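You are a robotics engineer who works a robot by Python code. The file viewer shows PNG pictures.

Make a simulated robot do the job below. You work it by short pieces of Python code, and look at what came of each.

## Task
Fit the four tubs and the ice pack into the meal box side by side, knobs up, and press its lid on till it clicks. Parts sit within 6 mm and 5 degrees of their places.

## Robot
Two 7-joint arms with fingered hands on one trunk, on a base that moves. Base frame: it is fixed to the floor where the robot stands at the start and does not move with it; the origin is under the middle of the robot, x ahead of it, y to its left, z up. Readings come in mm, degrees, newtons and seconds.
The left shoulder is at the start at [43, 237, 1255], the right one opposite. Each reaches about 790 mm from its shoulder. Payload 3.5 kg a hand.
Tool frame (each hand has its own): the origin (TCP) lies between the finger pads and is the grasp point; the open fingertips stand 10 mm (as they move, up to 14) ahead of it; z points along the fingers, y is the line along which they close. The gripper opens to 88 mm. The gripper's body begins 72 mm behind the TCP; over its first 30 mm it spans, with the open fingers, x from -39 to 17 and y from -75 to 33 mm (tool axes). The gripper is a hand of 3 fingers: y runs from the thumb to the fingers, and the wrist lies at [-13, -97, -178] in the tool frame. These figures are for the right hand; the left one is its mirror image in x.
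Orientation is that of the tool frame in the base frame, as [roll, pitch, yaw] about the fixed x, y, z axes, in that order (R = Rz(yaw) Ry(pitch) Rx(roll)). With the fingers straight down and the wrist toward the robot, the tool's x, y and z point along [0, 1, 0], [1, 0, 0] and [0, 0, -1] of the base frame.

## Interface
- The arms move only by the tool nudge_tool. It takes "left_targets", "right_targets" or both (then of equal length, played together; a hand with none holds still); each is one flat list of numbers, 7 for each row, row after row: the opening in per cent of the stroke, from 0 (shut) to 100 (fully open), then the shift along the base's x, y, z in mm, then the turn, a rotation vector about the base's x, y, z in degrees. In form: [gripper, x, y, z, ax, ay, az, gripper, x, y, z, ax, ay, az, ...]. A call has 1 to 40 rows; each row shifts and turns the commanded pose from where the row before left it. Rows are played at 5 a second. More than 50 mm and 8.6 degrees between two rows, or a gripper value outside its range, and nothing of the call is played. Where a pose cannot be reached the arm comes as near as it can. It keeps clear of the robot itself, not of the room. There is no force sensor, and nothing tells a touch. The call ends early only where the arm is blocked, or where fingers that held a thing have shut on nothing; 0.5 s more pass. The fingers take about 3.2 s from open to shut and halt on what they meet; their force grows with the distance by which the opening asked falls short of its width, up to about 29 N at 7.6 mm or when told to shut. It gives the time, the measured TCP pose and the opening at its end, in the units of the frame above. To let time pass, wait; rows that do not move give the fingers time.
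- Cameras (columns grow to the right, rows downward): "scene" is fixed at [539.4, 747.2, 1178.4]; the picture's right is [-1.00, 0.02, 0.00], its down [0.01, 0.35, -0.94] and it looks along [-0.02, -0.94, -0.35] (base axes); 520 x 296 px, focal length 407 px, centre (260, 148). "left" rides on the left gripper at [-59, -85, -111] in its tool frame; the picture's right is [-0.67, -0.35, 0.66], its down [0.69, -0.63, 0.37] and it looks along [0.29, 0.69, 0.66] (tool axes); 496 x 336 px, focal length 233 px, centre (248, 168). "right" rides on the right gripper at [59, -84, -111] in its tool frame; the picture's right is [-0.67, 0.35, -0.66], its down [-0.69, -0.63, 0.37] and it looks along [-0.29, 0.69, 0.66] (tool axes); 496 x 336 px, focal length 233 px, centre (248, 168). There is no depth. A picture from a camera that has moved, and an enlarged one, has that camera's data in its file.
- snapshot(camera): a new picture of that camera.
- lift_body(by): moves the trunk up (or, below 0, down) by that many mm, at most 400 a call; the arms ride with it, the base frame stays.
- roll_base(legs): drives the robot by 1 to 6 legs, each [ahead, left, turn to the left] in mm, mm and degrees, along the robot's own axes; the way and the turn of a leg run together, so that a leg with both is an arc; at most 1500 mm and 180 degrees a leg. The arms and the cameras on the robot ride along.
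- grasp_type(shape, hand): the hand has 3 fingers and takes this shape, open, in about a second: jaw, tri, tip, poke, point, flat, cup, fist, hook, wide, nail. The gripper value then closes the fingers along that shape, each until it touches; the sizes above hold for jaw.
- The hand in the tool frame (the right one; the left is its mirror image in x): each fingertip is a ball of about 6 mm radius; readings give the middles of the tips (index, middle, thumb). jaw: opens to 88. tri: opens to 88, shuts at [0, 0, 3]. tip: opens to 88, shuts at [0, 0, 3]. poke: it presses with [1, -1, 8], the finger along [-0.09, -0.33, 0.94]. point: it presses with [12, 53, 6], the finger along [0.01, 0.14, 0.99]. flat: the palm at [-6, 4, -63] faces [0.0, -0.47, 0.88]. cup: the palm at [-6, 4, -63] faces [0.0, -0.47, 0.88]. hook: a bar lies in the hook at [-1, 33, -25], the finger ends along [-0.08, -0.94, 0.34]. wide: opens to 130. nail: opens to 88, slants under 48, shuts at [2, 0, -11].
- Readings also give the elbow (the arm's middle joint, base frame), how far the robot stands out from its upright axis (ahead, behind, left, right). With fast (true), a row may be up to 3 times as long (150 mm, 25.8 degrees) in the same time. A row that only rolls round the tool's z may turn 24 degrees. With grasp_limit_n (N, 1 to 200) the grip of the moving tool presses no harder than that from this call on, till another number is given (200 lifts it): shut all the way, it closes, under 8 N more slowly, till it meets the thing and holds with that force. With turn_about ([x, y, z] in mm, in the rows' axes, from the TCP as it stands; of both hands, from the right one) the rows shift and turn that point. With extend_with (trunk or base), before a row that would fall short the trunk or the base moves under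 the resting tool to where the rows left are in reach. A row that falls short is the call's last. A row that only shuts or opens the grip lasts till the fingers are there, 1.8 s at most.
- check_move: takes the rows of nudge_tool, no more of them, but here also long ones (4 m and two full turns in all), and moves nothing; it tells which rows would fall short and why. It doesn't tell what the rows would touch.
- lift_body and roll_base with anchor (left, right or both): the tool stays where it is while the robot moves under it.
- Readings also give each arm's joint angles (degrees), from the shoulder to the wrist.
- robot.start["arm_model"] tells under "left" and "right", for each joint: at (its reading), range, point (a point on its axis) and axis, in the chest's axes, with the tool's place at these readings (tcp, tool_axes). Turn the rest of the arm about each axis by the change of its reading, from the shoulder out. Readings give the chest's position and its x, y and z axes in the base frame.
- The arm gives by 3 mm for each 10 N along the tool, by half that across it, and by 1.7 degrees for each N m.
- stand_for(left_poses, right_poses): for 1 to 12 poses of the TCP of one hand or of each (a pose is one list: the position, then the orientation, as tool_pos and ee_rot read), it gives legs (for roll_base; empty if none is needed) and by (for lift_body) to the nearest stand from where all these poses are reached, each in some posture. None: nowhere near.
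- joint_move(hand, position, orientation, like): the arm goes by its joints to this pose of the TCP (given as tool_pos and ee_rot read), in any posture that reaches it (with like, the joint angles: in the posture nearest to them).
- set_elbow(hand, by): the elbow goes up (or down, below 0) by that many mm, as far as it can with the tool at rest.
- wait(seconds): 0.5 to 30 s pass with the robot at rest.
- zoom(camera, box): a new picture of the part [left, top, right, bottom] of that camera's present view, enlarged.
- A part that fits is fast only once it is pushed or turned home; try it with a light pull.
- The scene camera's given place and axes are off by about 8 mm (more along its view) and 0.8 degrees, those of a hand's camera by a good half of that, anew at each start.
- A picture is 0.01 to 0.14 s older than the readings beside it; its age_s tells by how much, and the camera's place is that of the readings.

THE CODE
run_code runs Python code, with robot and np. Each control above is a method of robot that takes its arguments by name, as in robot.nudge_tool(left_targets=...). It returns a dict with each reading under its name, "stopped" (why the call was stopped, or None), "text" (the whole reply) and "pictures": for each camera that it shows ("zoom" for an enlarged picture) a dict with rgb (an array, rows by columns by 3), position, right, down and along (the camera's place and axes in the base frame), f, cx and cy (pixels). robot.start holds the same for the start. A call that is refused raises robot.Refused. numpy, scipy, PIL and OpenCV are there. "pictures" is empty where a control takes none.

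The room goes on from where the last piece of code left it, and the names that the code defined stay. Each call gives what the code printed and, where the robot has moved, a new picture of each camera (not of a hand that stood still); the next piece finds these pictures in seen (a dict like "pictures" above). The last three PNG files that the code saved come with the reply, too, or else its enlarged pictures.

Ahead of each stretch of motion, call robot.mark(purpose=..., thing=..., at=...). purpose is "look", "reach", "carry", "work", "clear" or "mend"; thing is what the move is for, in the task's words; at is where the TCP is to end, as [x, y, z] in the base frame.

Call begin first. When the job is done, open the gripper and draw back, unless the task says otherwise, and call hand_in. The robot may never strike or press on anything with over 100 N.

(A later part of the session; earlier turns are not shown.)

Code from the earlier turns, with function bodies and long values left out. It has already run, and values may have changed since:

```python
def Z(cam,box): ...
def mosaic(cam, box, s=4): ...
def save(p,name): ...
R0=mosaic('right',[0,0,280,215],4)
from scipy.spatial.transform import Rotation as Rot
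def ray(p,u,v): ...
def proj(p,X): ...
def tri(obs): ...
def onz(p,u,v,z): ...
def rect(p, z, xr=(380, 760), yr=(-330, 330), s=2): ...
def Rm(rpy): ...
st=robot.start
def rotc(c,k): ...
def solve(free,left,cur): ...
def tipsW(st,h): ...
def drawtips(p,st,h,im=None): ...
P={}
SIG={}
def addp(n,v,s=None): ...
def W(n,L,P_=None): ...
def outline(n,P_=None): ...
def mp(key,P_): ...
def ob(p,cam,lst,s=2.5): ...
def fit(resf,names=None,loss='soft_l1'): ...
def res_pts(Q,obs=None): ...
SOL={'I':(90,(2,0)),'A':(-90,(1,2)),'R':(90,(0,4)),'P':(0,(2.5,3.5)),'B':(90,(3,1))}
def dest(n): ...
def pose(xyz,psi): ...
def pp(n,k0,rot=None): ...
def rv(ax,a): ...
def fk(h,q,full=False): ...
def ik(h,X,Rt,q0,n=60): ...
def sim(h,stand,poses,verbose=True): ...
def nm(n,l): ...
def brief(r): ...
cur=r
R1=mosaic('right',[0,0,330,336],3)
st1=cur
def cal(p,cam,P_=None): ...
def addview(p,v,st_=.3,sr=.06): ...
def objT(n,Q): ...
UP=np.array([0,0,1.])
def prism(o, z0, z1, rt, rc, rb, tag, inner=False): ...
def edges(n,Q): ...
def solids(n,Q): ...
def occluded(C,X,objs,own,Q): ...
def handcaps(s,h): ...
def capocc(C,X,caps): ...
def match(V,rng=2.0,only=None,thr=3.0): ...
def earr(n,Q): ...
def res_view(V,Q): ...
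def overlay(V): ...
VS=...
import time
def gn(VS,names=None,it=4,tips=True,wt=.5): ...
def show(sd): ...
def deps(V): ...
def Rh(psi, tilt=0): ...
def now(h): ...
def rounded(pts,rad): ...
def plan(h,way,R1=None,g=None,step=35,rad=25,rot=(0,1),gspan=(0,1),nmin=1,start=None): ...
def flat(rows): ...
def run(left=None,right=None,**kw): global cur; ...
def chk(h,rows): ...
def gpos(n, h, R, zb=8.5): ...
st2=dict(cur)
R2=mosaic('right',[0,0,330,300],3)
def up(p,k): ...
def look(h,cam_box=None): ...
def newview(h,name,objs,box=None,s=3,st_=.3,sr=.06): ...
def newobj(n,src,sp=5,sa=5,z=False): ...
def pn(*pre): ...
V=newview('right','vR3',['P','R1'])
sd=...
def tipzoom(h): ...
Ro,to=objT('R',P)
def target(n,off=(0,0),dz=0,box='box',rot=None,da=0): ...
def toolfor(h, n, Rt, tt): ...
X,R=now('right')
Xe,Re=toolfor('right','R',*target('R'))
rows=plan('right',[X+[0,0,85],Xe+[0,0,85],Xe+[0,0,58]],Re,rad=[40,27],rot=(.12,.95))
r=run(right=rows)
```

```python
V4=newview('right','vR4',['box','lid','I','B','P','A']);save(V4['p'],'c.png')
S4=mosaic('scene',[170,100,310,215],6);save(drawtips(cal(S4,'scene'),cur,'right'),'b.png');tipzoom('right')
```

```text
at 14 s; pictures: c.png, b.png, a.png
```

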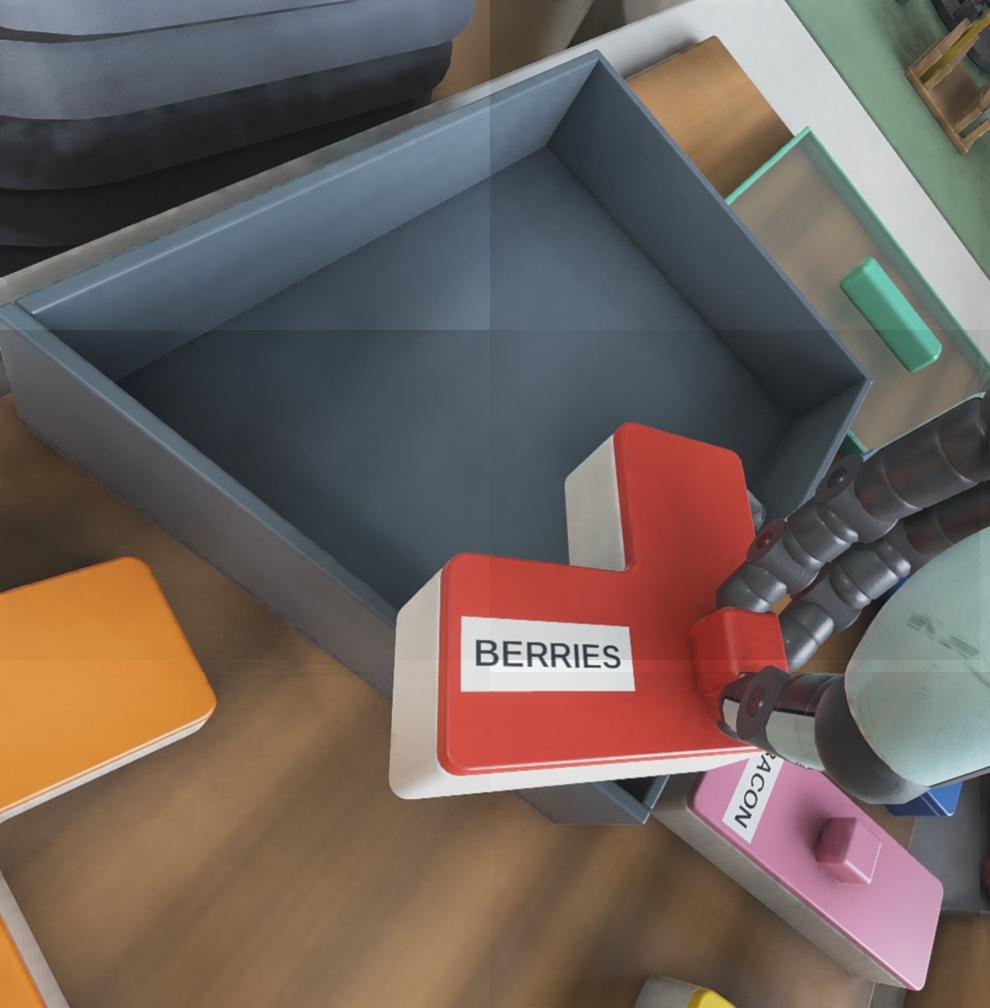

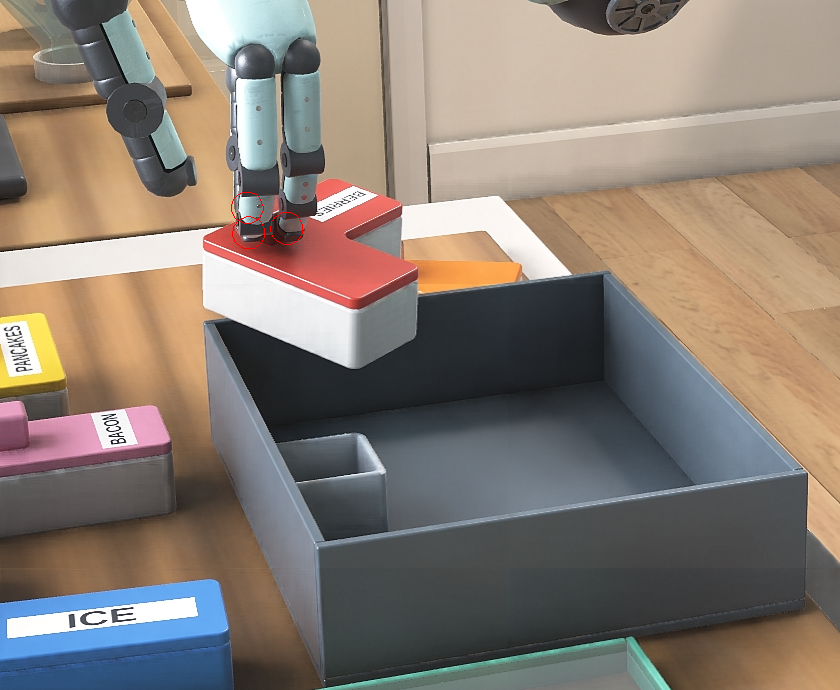

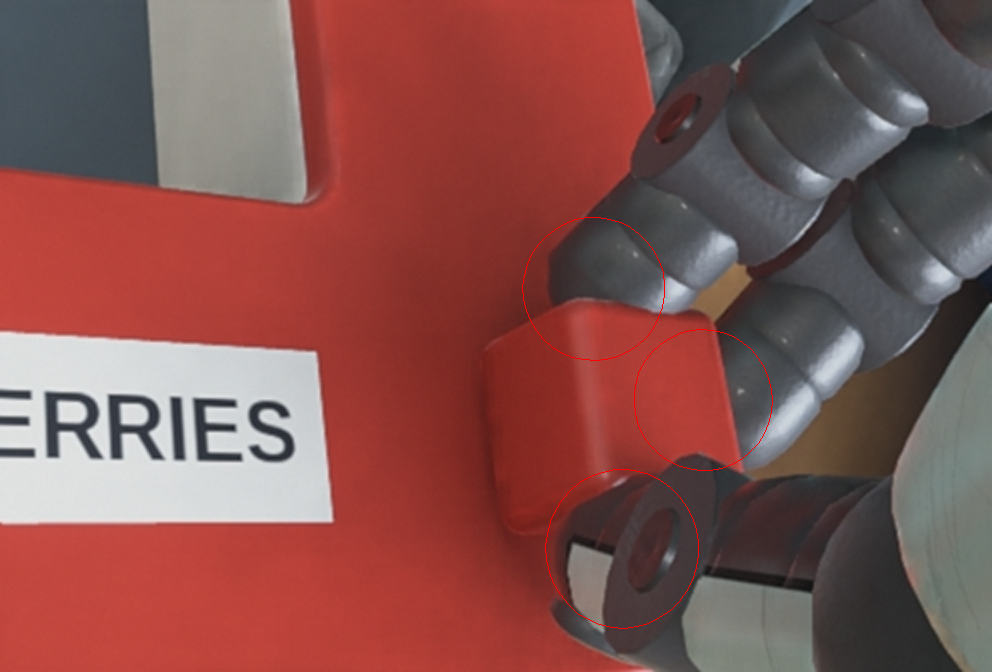

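```python
def setobj(n,R,t,sp=20,sa=20):
    zax=R[:,2];w=np.cross(UP,zax);s=np.linalg.norm(w);w=w/s*np.arcsin(s) if s>1e-9 else w
    Ry=Rot.from_rotvec(-w).as_matrix()@R
    for k,v,s_ in (('x',t[0],sp),('y',t[1],sp),('z',t[2]-P['z0'],sp),('a',np.degrees(np.arctan2(Ry[1,0],Ry[0,0])),sa),('u',np.degrees(w[0]),sa),('v',np.degrees(w[1]),sa)): addp(f'{n}_{k}',v,s_)
Rt,tt=target('R',dz=58,da=35);setobj('R2',Rt,tt)
def ptfit(n,lst):
    def f(Q):
        R,t=objT(n,Q);o=outline(n,Q)
        return np.concatenate([(proj(cal(p,c,Q),R@[*o[i],Q['h'] if k=='top' else 0]+t)[0]-[u,v])/4 for p,c,k,i,u,v in lst])
    r,sd=fit(f,pn(n));show(sd);print(np.abs(f(P)).max()*4)
p=V4['p']
ptfit('R2',[(p,'right','top',0,614,419),(p,'right','top',1,627,571),(p,'right','top',2,443,551),(p,'right','top',3,442,776),(p,'right','top',5,741,452),(S4,'scene','top',5,355,303),(S4,'scene','top',0,421,265),(S4,'scene','top',4,200,236),(S4,'scene','top',2,406,203)])
V4['objs'].append('R2');VS4=dict(p=S4,cam='scene',objs=V4['objs'],caps=V4['caps'])
VS+=[V4,VS4]
for rng in (3,2,1.5,1.2):
    match(V4,rng);match(VS4,rng,only=['R2']);sd=gn(VS,it=3)
show(sd);print([round(P[k],2) for k in pn('vR4')])
save(overlay(V4),'a.png');save(overlay(VS4),'b.png')
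Ro,to=objT('R2',P);print((tipsW(cur,'right')-to)@Ro)
```

```text
R2_x=642.09±0.67; R2_y=-129.40±1.00; R2_z=64.79±1.04; R2_a=143.42±0.49; R2_u=-5.49±1.03; R2_v=-4.50±1.24
6.155570593665175
scene_p0=-13.09±1.07; scene_r0=-0.27±0.04; scene_p1=3.73±0.62; scene_r1=-0.18±0.06; scene_p2=-3.28±1.42; scene_r2=0.89±0.05; right_p0=-5.13±0.40; right_r0=0.29±0.07; right_p1=-1.13±0.38; right_r1=-0.11±0.06; right_p2=1.42±0.40; right_r2=-0.06±0.06; left_p0=2.39±0.77; left_r0=0.32±0.10; left_p1=-0.96±0.63; left_r1=-0.12±0.11; left_p2=-1.45±0.61; left_r2=0.18±0.08; z0=774.79±0.56; cell=39.90±0.08; gap=0.85±0.07; h=29.21±0.26; kw=15.45±0.25; kh=13.63±0.31; bx=168.87±0.30; by=208.90±0.34; bh=51.86±0.25; bt=3.85±0.12; bf=5.40±0.24; lx=215.78±0.38; ly=176.72±0.37; lh=11.29±0.25; hl=68.69±0.56; hw=15.69±0.40; hh=21.88±0.44; box_x=558.78±0.28; box_y=-66.28±0.34; box_a=15.86±0.08; I_x=740.06±0.41; I_y=67.31±0.51; I_a=11.09±0.12; B_x=736.99±0.35; B_y=-83.10±0.38; B_a=16.00±0.15; P_x=772.40±0.37; P_y=-171.65±0.37; P_a=15.85±0.17; R_x=788.65±0.45; R_y=-301.72±0.43; R_a=15.83±0.20; A_x=601.79±0.31; A_y=-255.98±0.33; A_a=-7.74±0.15; lid_x=590.62±0.44; lid_y=158.66±0.57; lid_a=15.89±0.09; rt=1.33±0.34; rc=3.26±0.32; rk=1.62±0.48; lt=5.50±0.33; wh=29.67±0.39; ww=38.27±0.27; rb=-0.60±0.35; rh=3.06±0.90; lw=3.00±1.00; od_x=-0.78±0.53; od_y=-0.64±0.58; od_a=0.09±0.06; R1_x=789.09±5.00; R1_y=-303.22±5.00; R1_a=15.85±5.00; R2_x=641.19±0.31; R2_y=-129.58±0.37; R2_z=64.51±0.26; R2_a=143.00±0.23; R2_u=-5.57±0.27; R2_v=-4.31±0.35
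[-0.03, -0.04, -0.04, -0.02, -0.61, -0.02]
[[ 10.58  -2.56  36.51]
 [  1.69 -13.85  35.64]
 [-11.33  -0.24  37.36]]
at 14 s; pictures: a.png, b.png
```

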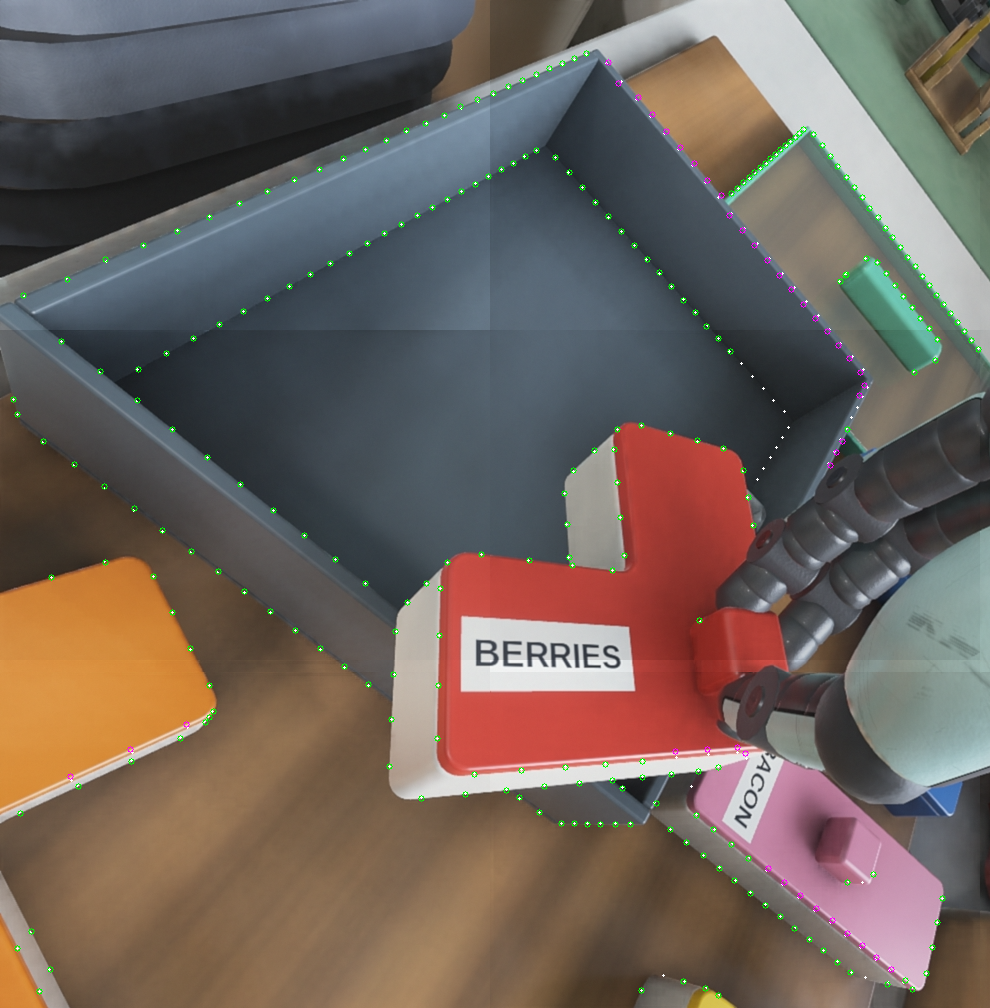

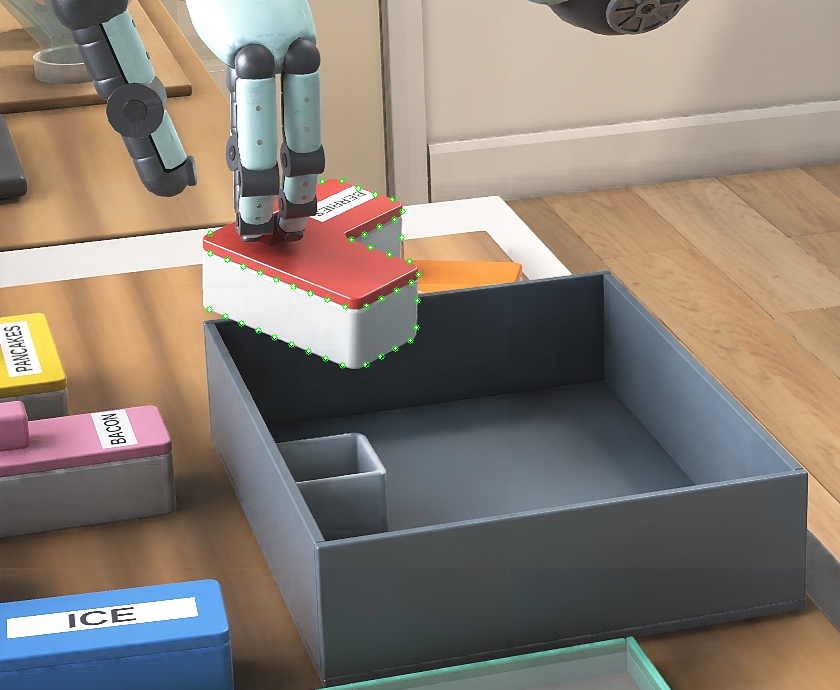

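```python
for k in list(SIG):
    if k.startswith('v'): SIG[k]=(0,.4) if k[-2]=='t' else (0,.15)
for k in pn('vR4'): P[k]=0
for rng in (5,4,3,2,1.5,1.2):
    for V in VS:
        match(V,rng if V is V4 else min(rng,1.5),only=['R2'] if V is VS4 else None)
    sd=gn(VS,it=3)
show(sd)
for v in ('vR0','vL0','vR1','vL1','vR2','vR4'): print(v,[round(P[k],2) for k in pn(v)])
for p,s in ((R0,st),(R1,st1),(R2,st2),(V4['p'],cur)):
    R=Rm(s['right_ee_rot']);print(R.T@(p['position']-s['right_tool_pos']),(R.T@p['along']*100),(R.T@p['right']*100))
save(overlay(V4),'a.png')
```

```text
scene_p0=-12.98±1.15; scene_r0=-0.28±0.04; scene_p1=3.78±0.62; scene_r1=-0.19±0.07; scene_p2=-3.69±1.54; scene_r2=0.91±0.05; right_p0=-5.06±0.44; right_r0=0.26±0.10; right_p1=-1.23±0.46; right_r1=-0.07±0.09; right_p2=1.38±0.44; right_r2=-0.08±0.09; left_p0=2.35±0.83; left_r0=0.32±0.14; left_p1=-0.80±0.72; left_r1=-0.14±0.15; left_p2=-1.44±0.69; left_r2=0.14±0.12; z0=774.72±0.60; cell=39.92±0.09; gap=0.85±0.07; h=29.23±0.27; kw=15.45±0.25; kh=13.65±0.31; bx=168.96±0.32; by=209.02±0.37; bh=51.82±0.26; bt=3.88±0.12; bf=5.36±0.24; lx=215.84±0.42; ly=176.79±0.40; lh=11.27±0.25; hl=68.65±0.56; hw=15.71±0.41; hh=21.87±0.45; box_x=558.88±0.32; box_y=-66.17±0.42; box_a=15.87±0.09; I_x=740.24±0.45; I_y=67.49±0.58; I_a=11.11±0.13; B_x=737.17±0.41; B_y=-83.00±0.47; B_a=15.99±0.15; P_x=772.61±0.45; P_y=-171.59±0.48; P_a=15.86±0.18; R_x=788.89±0.55; R_y=-301.76±0.56; R_a=15.81±0.20; A_x=601.89±0.38; A_y=-255.96±0.44; A_a=-7.75±0.15; lid_x=590.74±0.47; lid_y=158.83±0.63; lid_a=15.90±0.10; rt=1.28±0.34; rc=3.28±0.32; rk=1.60±0.48; lt=5.46±0.32; wh=29.73±0.39; ww=38.30±0.27; rb=-0.54±0.36; rh=3.04±0.90; lw=3.00±1.00; od_x=-0.93±0.65; od_y=-0.53±0.71; od_a=0.08±0.09; R1_x=789.09±5.00; R1_y=-303.22±5.00; R1_a=15.85±5.00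; R2_x=641.24±0.35; R2_y=-129.54±0.44; R2_z=64.47±0.27; R2_a=142.97±0.23; R2_u=-5.58±0.27; R2_v=-4.29±0.35
vR0 [0.1, 0.03, -0.01, -0.09, 0.21, 0.05]
vL0 [-0.16, 0.03, -0.02, 0.0, -0.09, -0.05]
vR1 [-0.05, 0.03, 0.29, 0.07, -0.08, 0.01]
vL1 [0.07, 0.0, 0.03, -0.05, 0.08, 0.03]
vR2 [-0.03, 0.02, -0.15, -0.04, 0.5, 0.04]
vR4 [-0.09, -0.05, -0.06, -0.02, -0.78, -0.02]
[  60.8   -84.59 -111.35] [-28.47  69.32  66.22] [-67.09  34.94 -65.41]
[  58.12  -83.36 -111.6 ] [-28.38  69.51  66.05] [-67.13  34.78 -65.46]
[  59.32  -84.7  -111.3 ] [-28.71  69.43  66.  ] [-67.03  34.66 -65.62]
[  61.1   -84.5  -113.88] [-28.61  69.5   65.97] [-66.94  34.77 -65.65]
at 14 s; pictures: a.png
```

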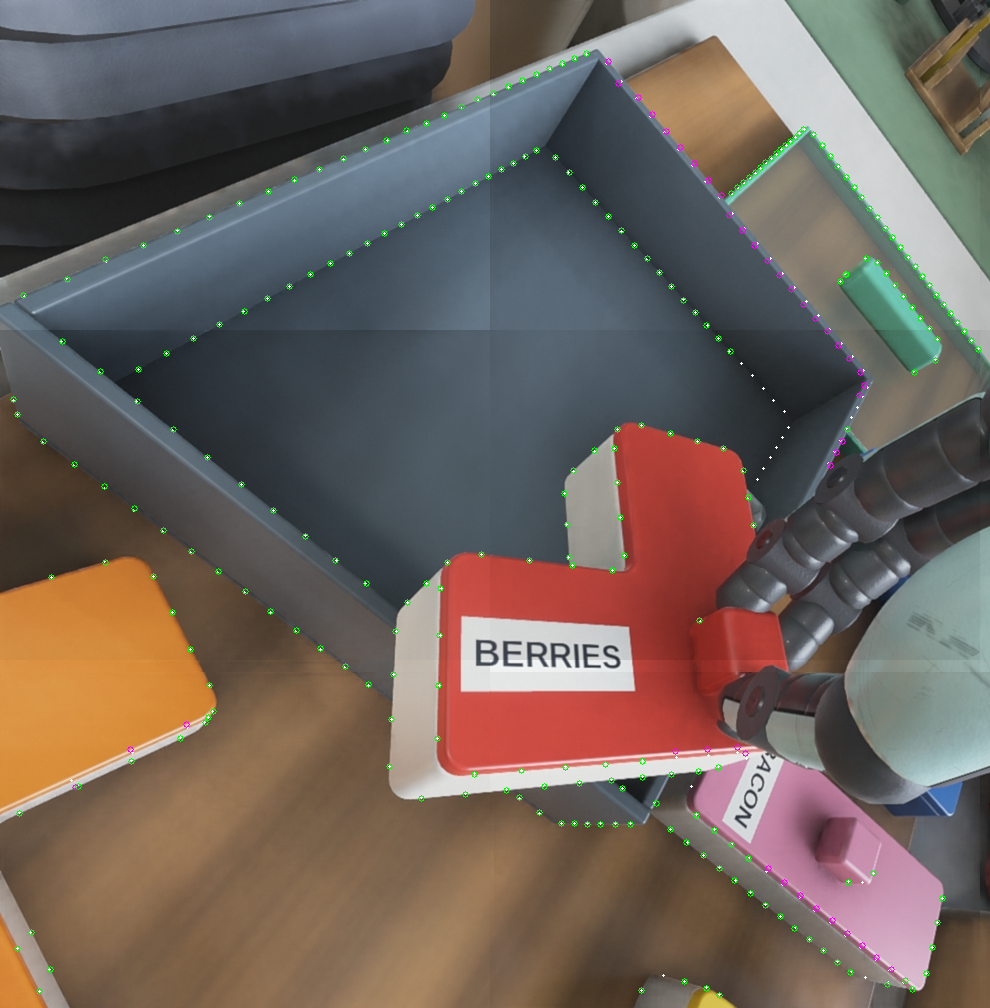

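```python
for k in list(SIG):
    if k.startswith('v'): SIG[k]=(0,.5) if k[-2]=='t' else (0,.08)
MOUNT={'right':np.array([59.2,-84.3,-111.4]),'left':np.array([-59.,-84.8,-111.4])}
def now(h):
    R=Rm(cur[h+'_ee_rot']);p=robot.snapshot(camera=h)['pictures'][h]
    return .35*np.array(cur[h+'_tool_pos'],float)+.65*(p['position']-R@MOUNT[h]),R
X,R=now('right');Ro,to=objT('R2',P);HOLD={'right':(R.T@Ro,R.T@(to-X))}
Xe,Re=toolfor('right','R2',*target('R',dz=54))
rows=plan('right',[Xe],Re);print(len(rows),Xe,Rot.from_matrix(Re).as_euler('xyz',degrees=True))
robot.mark(purpose='mend',thing='berries tub',at=Xe.round(1).tolist())
r=run(right=rows)
NV=[10]
def held(h,n,others,scene=True,rngs=(5,3,2,1.5,1.2),free=(),sbox=None):
    X,R=now(h);setobj(n,R@HOLD[h][0],X+R@HOLD[h][1]);NV[0]+=1;v=f'v{NV[0]}'
    V=newview(h,v,others+[n],st_=.6,sr=.1);L=[V]
    if scene:
        S=mosaic('scene',sbox or [170,100,336,220],6);L.append(dict(p=S,cam='scene',objs=V['objs'],caps=V['caps']))
    refit(h,n,L,rngs,free);return L
def refit(h,n,L,rngs=(5,3,2,1.5,1.2),free=()):
    v=L[0]['p']['vid']
    for rng in rngs:
        for V in L: match(V,rng)
        sd=gn(L,pn(n,v,*free),tips=False,it=3)
    show(sd);print('view t',[round(P[f'{v}_t{i}'],2) for i in range(3)],'w',[round(P[f'{v}_w{i}'],2) for i in range(3)])
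    X,R=now(h);Ro,to=objT(n,P);HOLD[h]=(R.T@Ro,R.T@(to-X));print('tips in obj',((X+np.array(cur[h+'_fingertips'])@R.T-to)@Ro).round(1).tolist())
    if n[0] in SOL: err(n)
    for V,f in zip(L,('a.png','b.png')): save(overlay(V),f)
BOX=['box'];ROT={}
def err(n):
    Rb,tb=objT(BOX[0],P);Rt,tt=target(n,box=BOX[0],rot=ROT.get(n[0]));Ro,to=objT(n,P)
    print(n,'off place in box axes',Rb.T@(to-tt),'rot',Rb.T@Rot.from_matrix(Ro@Rt.T).as_rotvec()*180/np.pi)
L5=held('right','R3',['box','lid','I','B','P','A'])
```

```text
7 [ 638.3  -127.26  874.08] [177.46  -2.6  158.84]
stopped None t 15.7 chest [206.3, -66.0, 1142.9]
right [639.4, -128.5, 873.0] [177.2, -2.7, 158.6] 10.4 [[4.8, 11.6, 3.1], [-9.3, 7.9, 2.5], [0.5, -10.4, 2.3]] [23.9, 24.1, -5.0, 121.7, 91.1, -115.6, 19.4] [429.8, -374.7, 883.3]
R3_x=641.00±0.42; R3_y=-128.62±0.39; R3_z=63.14±0.56; R3_a=105.78±0.51; R3_u=-3.62±0.57; R3_v=-6.83±0.74
view t [0.21, 0.5, 0.38] w [0.1, -0.0, 0.14]
tips in obj [[10.3, -3.8, 33.7], [-1.1, -12.6, 31.5], [-9.7, 6.2, 32.3]]
R3 off place in box axes [ 1.92 -2.52 58.14] rot [-5.35 -5.59 -0.09]
at 16 s; pictures: scene, right, a.png, b.png
```

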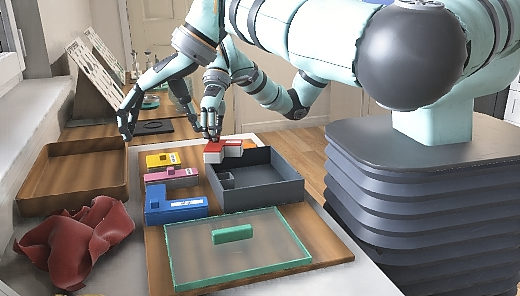

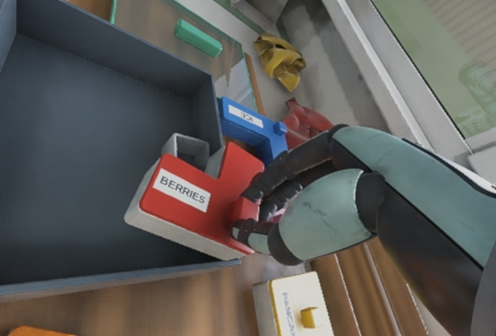

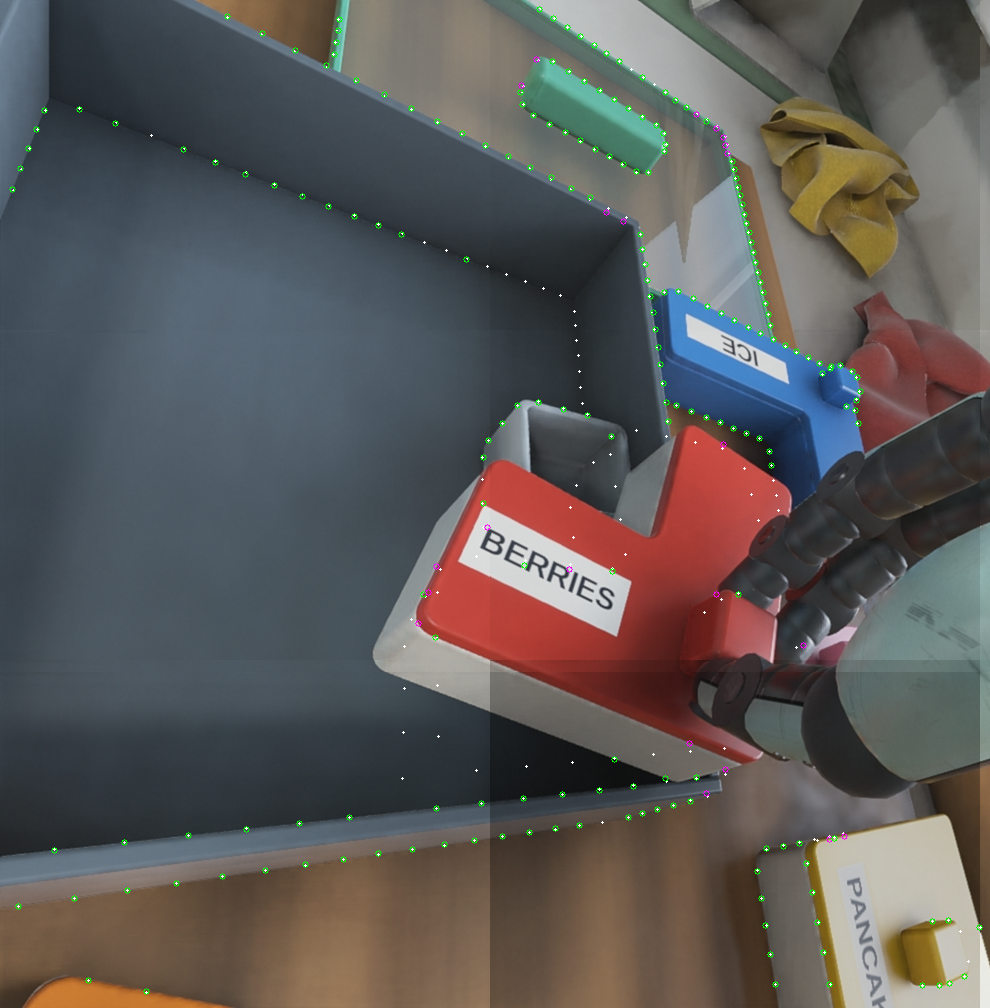

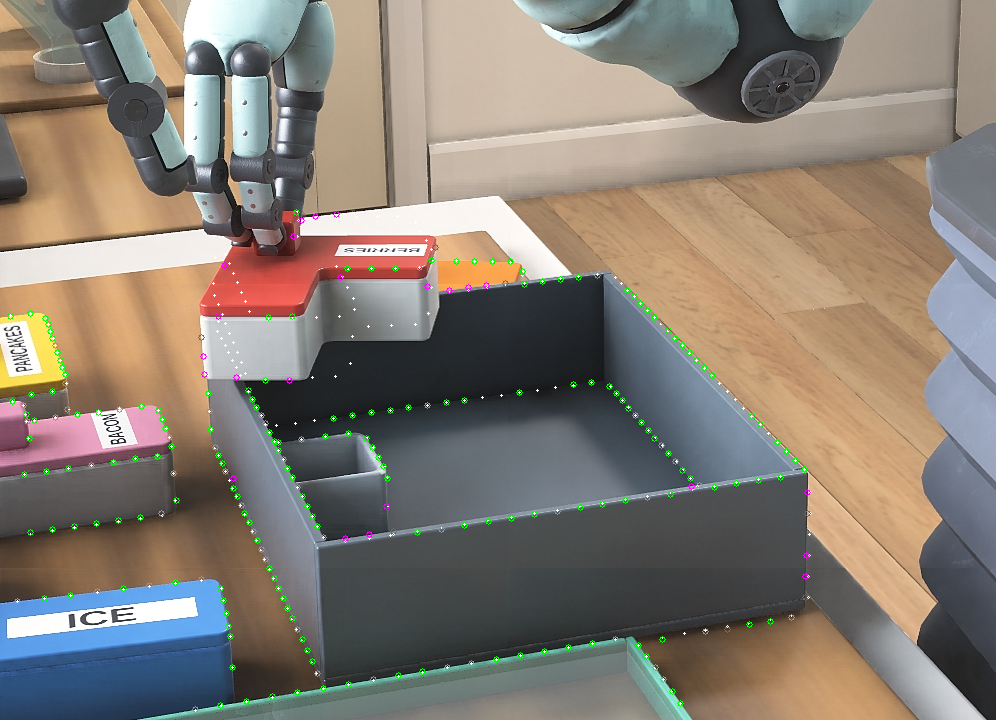

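```python
p=L5[0]['p'];S=L5[1]['p'];P['R3_a']=80
ptfit('R3',[(p,'right','top',0,685,423),(p,'right','top',1,651,539),(p,'right','top',2,494,457),(p,'right','top',3,419,627),(p,'right','top',5,795,488),(S,'scene','top',5,199,308),(S,'scene','top',0,307,307),(S,'scene','top',3,438,235),(S,'scene','top',2,431,268)])
refit('right','R3',L5,(3,2,1.5,1.2))
Ro,to=objT('R3',P);o=outline('R');print((np.c_[o,np.zeros(6)]@Ro.T+to),P['z0']+P['bh'])
z=Z('right',[170,165,294,249]);c=up(cal(z,'right'),2);save(drawtips(c,cur,'right'),'c.png')
```

```text
R3_x=635.98±0.85; R3_y=-125.39±1.23; R3_z=58.16±1.72; R3_a=85.61±0.54; R3_u=0.29±1.73; R3_v=-0.22±1.50
5.431378823542332
R3_x=635.78±0.19; R3_y=-125.06±0.23; R3_z=58.42±0.27; R3_a=84.62±0.22; R3_u=1.13±0.33; R3_v=0.52±0.35
view t [0.7, 0.56, 0.47] w [0.09, 0.05, 0.17]
tips in obj [[10.4, -0.8, 37.3], [2.9, -13.3, 37.3], [-12.0, 1.2, 37.2]]
R3 off place in box axes [-2.13  2.33 53.42] rot [  1.18   0.42 -21.24]
[[ 622.29  -64.51  834.46]
 [ 618.54 -104.25  833.71]
 [ 578.81 -100.51  834.14]
 [ 575.22 -138.56  833.42]
 [ 653.01 -145.87  832.57]
 [ 660.34  -68.09  834.04]] 826.5402102878902
at 16 s; pictures: a.png, b.png, c.png
```

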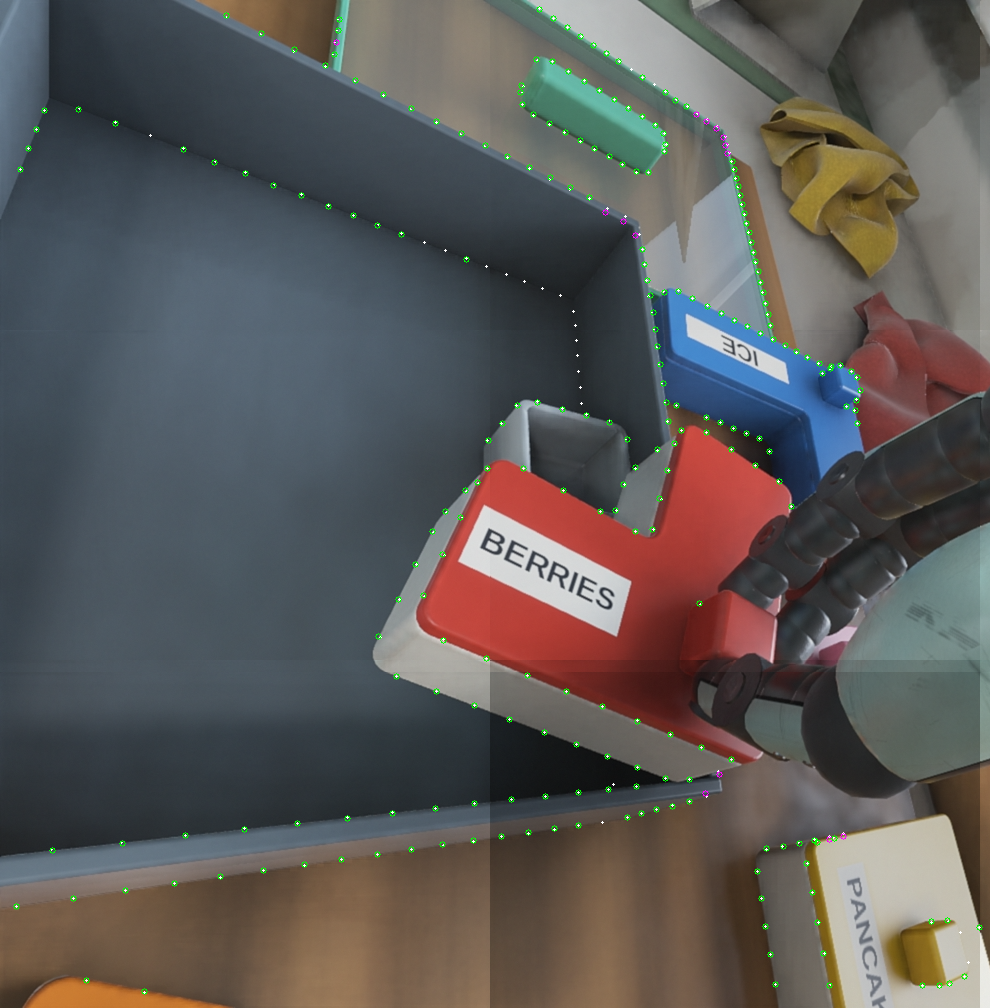

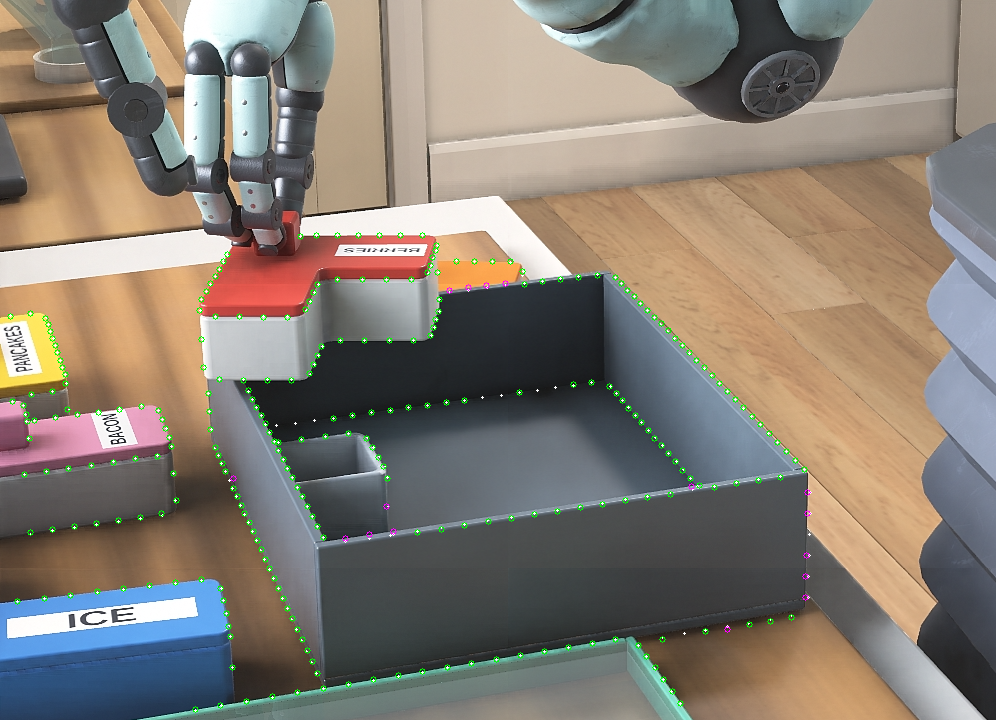

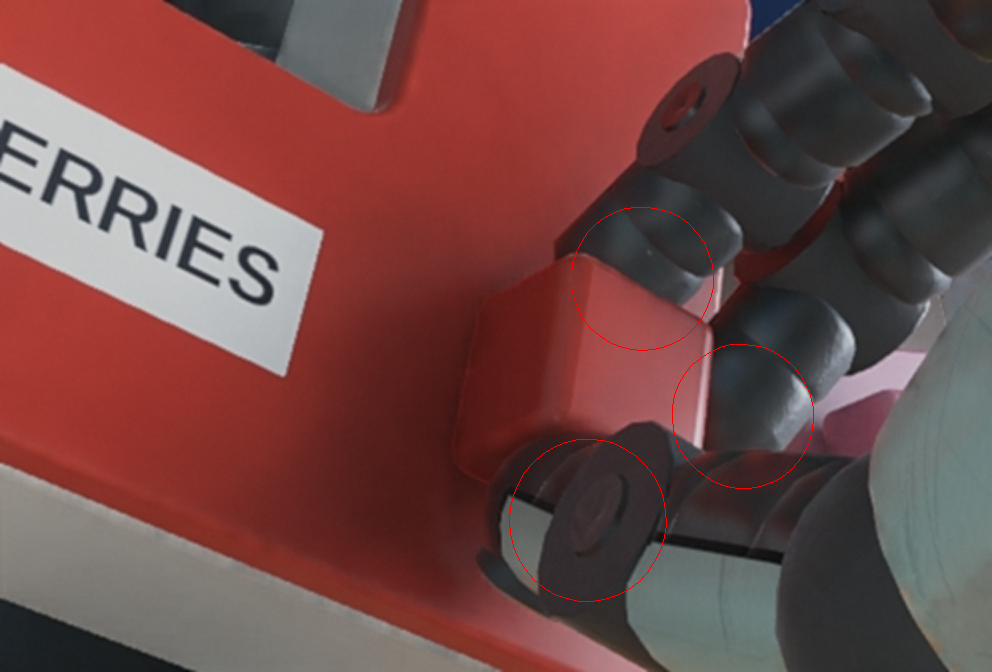

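```python
Xe,Re=toolfor('right','R3',*target('R',dz=52,off=(-1.5,0)))
rows=plan('right',[Xe],Re,nmin=7)
robot.mark(purpose='mend',thing='berries tub',at=Xe.round(1).tolist())
r=run(right=rows)
L6=held('right','R4',['box','lid','I','B','P','A'])
```

```text
stopped None t 17.6 chest [206.5, -65.9, 1143.2]
right [639.2, -129.1, 871.3] [178.1, -1.9, 179.9] 8.5 [[9.2, 12.8, 4.2], [-8.5, 5.4, -0.5], [0.0, -7.4, 0.7]] [29.4, 28.1, -7.2, 113.1, 107.5, -119.9, 4.3] [460.3, -384.5, 902.4]
R4_x=636.65±0.34; R4_y=-125.35±0.37; R4_z=58.27±0.46; R4_a=109.12±0.54; R4_u=-1.14±0.48; R4_v=-2.49±0.75
view t [0.95, 0.08, 0.12] w [0.09, -0.06, 0.04]
tips in obj [[10.6, 2.7, 35.6], [-2.5, -11.8, 38.6], [-11.7, 0.5, 37.3]]
R4 off place in box axes [-1.37  1.81 53.27] rot [-1.83 -2.03  3.25]
at 18 s; pictures: scene, right, a.png, b.png
```

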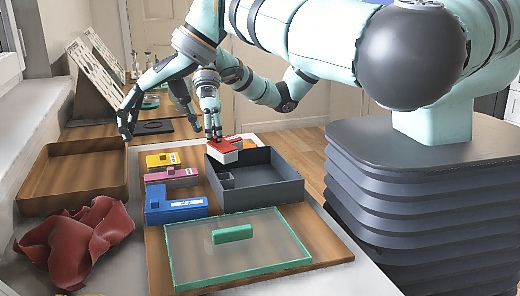

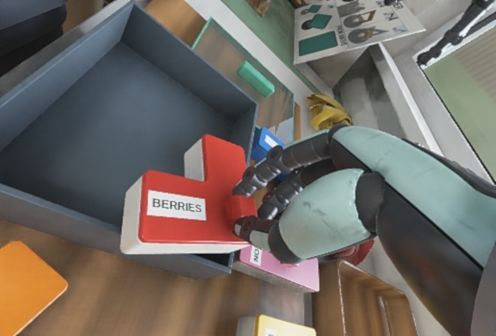

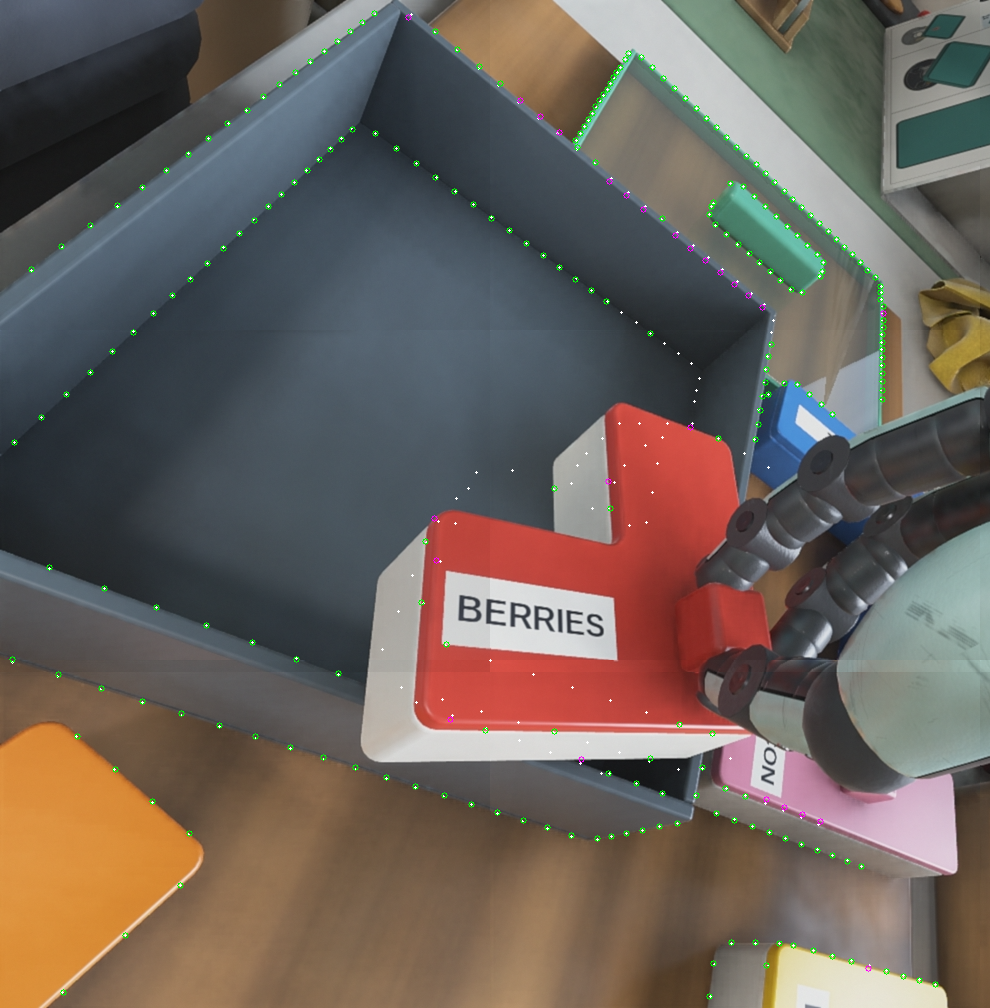

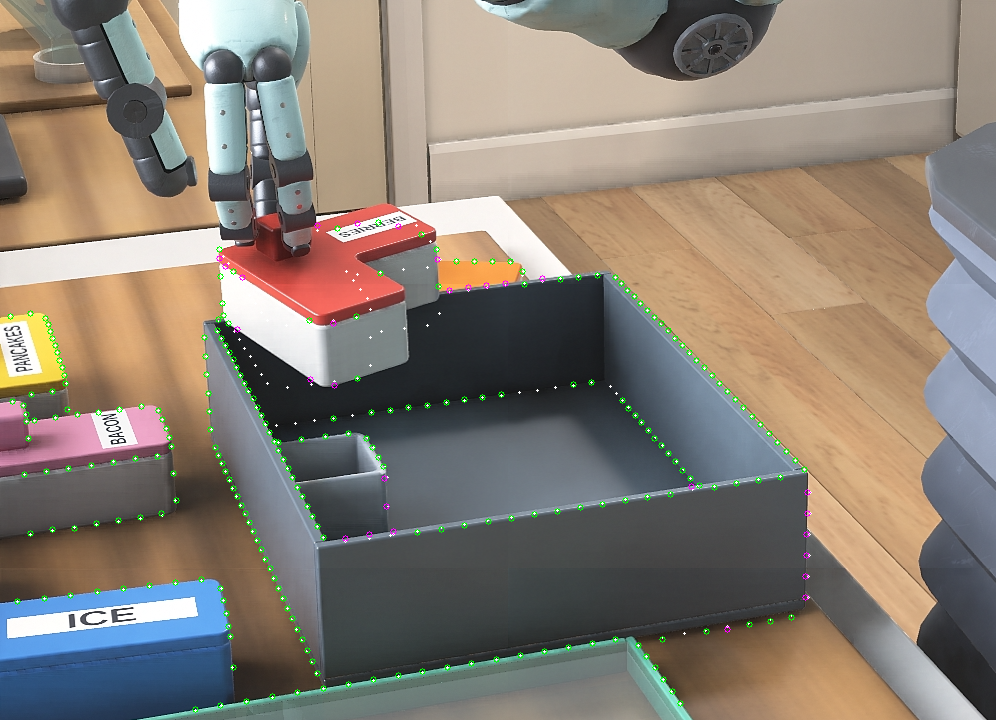

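```python
def search(h,n,L,yaws=range(-42,43,7)):
    base={k:SIG[k][0] for k in pn(n)};best=(-1,None)
    for dy in yaws:
        P.update(base);P[n+'_a']+=dy
        for rng in (7,5,3,2):
            for V in L: match(V,rng,only=[n],thr=5)
            gn(L,pn(n),tips=False,it=3)
        sc=sum((np.abs(res_view(V,P))<1.5).sum() for V in L)
        if sc>best[0]: best=(sc,{k:P[k] for k in base})
    P.update(best[1]);print('score',best[0]);refit(h,n,L,(2.5,1.5,1.2))
t=time.time();search('right','R4',L6);print(time.time()-t)
z=Z('right',[170,165,294,249]);c=up(cal(z,'right'),2);save(drawtips(c,cur,'right'),'c.png')
```

```text
score 94
R4_x=633.26±0.22; R4_y=-127.85±0.21; R4_z=57.26±0.23; R4_a=124.45±0.22; R4_u=-3.02±0.25; R4_v=1.04±0.36
view t [1.16, 0.11, 0.16] w [0.08, -0.02, 0.05]
tips in obj [[11.3, -1.9, 36.7], [-5.2, -12.2, 40.4], [-10.8, 2.0, 38.3]]
R4 off place in box axes [-5.32  0.33 52.26] rot [-2.31  2.23 18.58]
10.37211799621582
at 18 s; pictures: a.png, b.png, c.png
```

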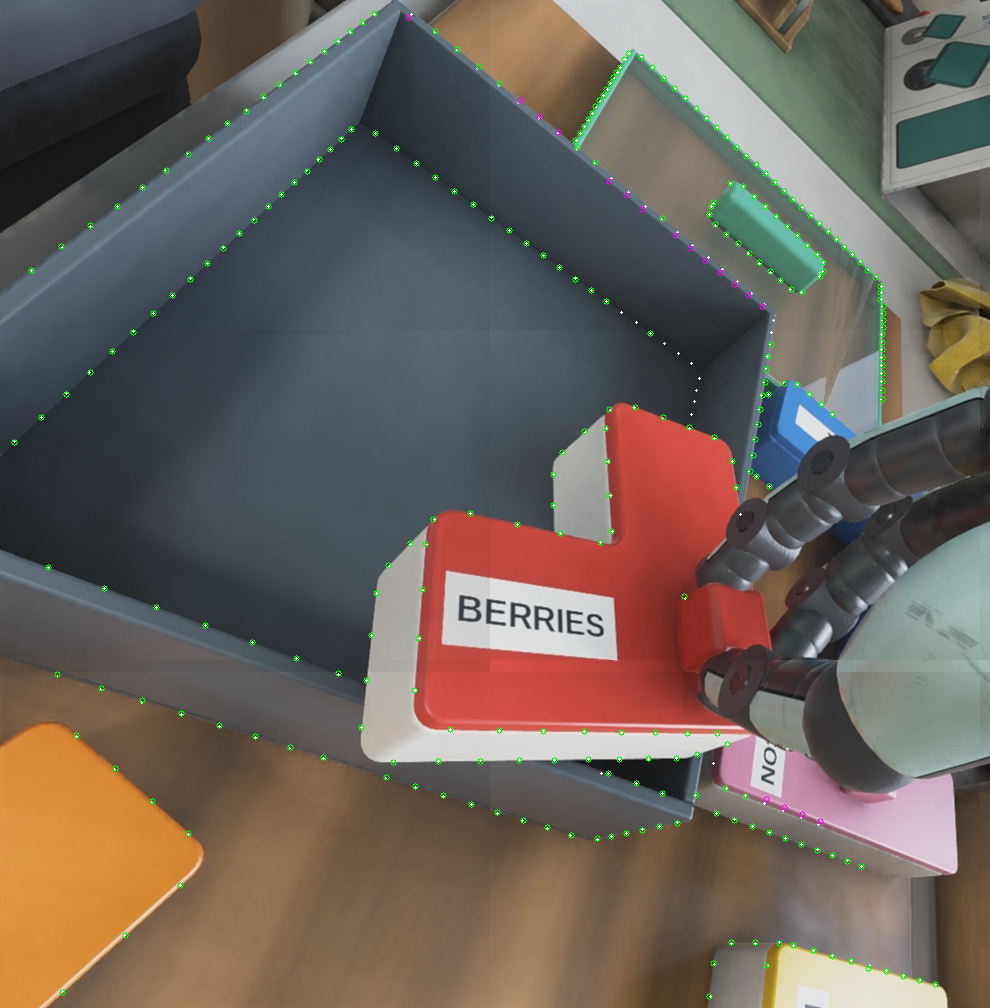

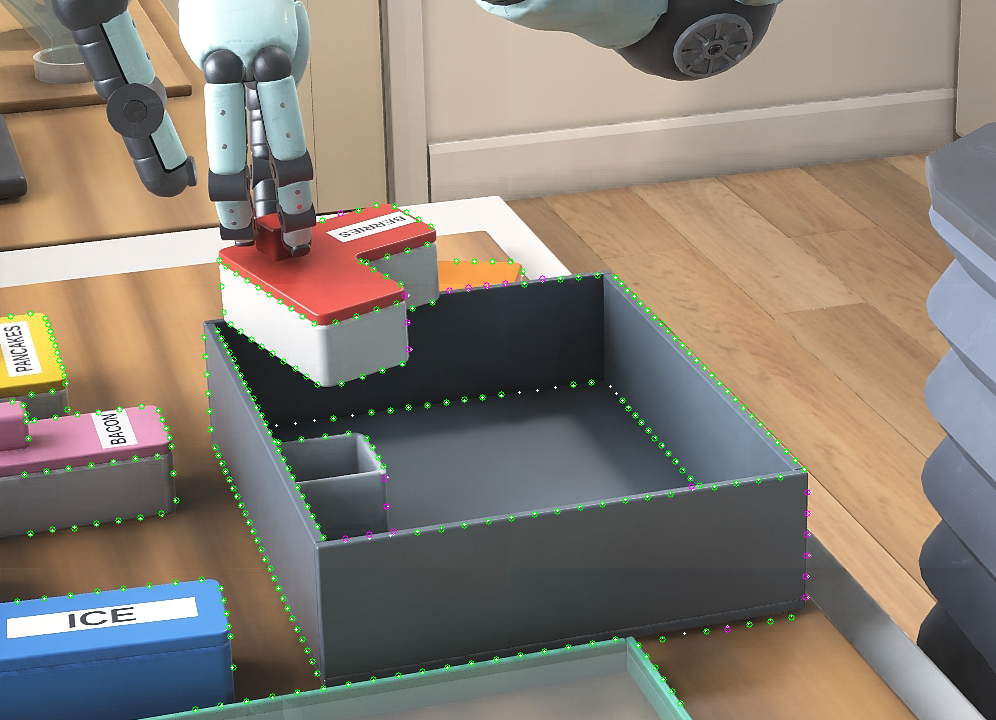

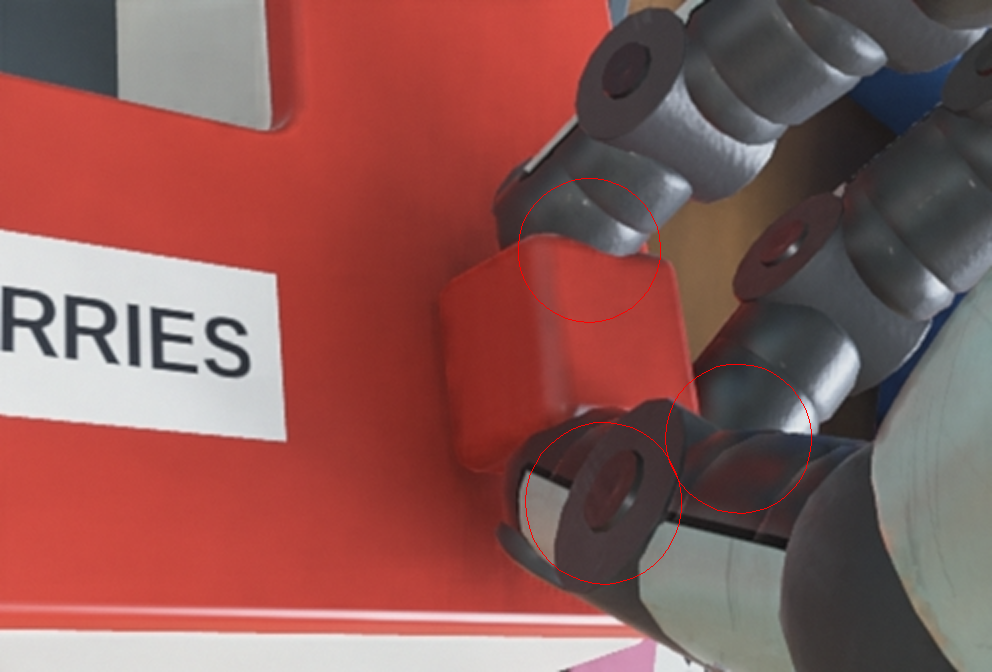

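```python
X,R=now('right')
Xe,Re=toolfor('right','R4',*target('R',dz=6,off=(-62,18),da=9))
rows=plan('right',[[Xe[0],Xe[1],X[2]+2],Xe],Re,step=20,rad=22,rot=(0,.6))
robot.mark(purpose='mend',thing='berries tub',at=Xe.round(1).tolist())
r=run(right=rows)
L7=held('right','R5',['box','lid','I','B','P','A']);search('right','R5',L7)
z=Z('right',[170,165,294,249]);c=up(cal(z,'right'),2);save(drawtips(c,cur,'right'),'c.png')
```

```text
stopped None t 19.4 chest [204.3, -66.0, 1145.2]
right [579.5, -130.9, 826.5] [175.4, -0.9, 170.5] 8.6 [[6.6, 11.5, 4.5], [-8.2, 6.0, 1.2], [1.4, -9.4, 2.3]] [11.5, 19.8, -5.9, 126.1, 90.2, -113.1, 1.5] [360.3, -376.5, 857.5]
R5_x=576.07±0.40; R5_y=-128.07±0.56; R5_z=12.80±0.65; R5_a=111.35±0.72; R5_u=-1.27±0.77; R5_v=-0.64±0.83
view t [-0.39, 0.99, 0.34] w [0.02, 0.07, -0.0]
tips in obj [[9.4, -2.1, 35.6], [-3.2, -11.9, 37.9], [-11.3, 4.2, 35.6]]
R5 off place in box axes [-60.39  15.76   7.8 ] rot [-1.41 -0.2   5.48]
score 87
R5_x=575.46±0.20; R5_y=-126.50±0.25; R5_z=11.06±0.29; R5_a=91.67±0.23; R5_u=0.92±0.32; R5_v=-0.37±0.40
view t [-0.34, 0.98, 0.44] w [0.01, 0.07, 0.0]
tips in obj [[9.4, 0.8, 37.0], [0.9, -12.7, 39.7], [-12.2, -0.3, 37.8]]
R5 off place in box axes [-60.55  17.43   6.06] rot [  0.85  -0.5  -14.2 ]
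at 19 s; pictures: scene, right, a.png, b.png, c.png
```

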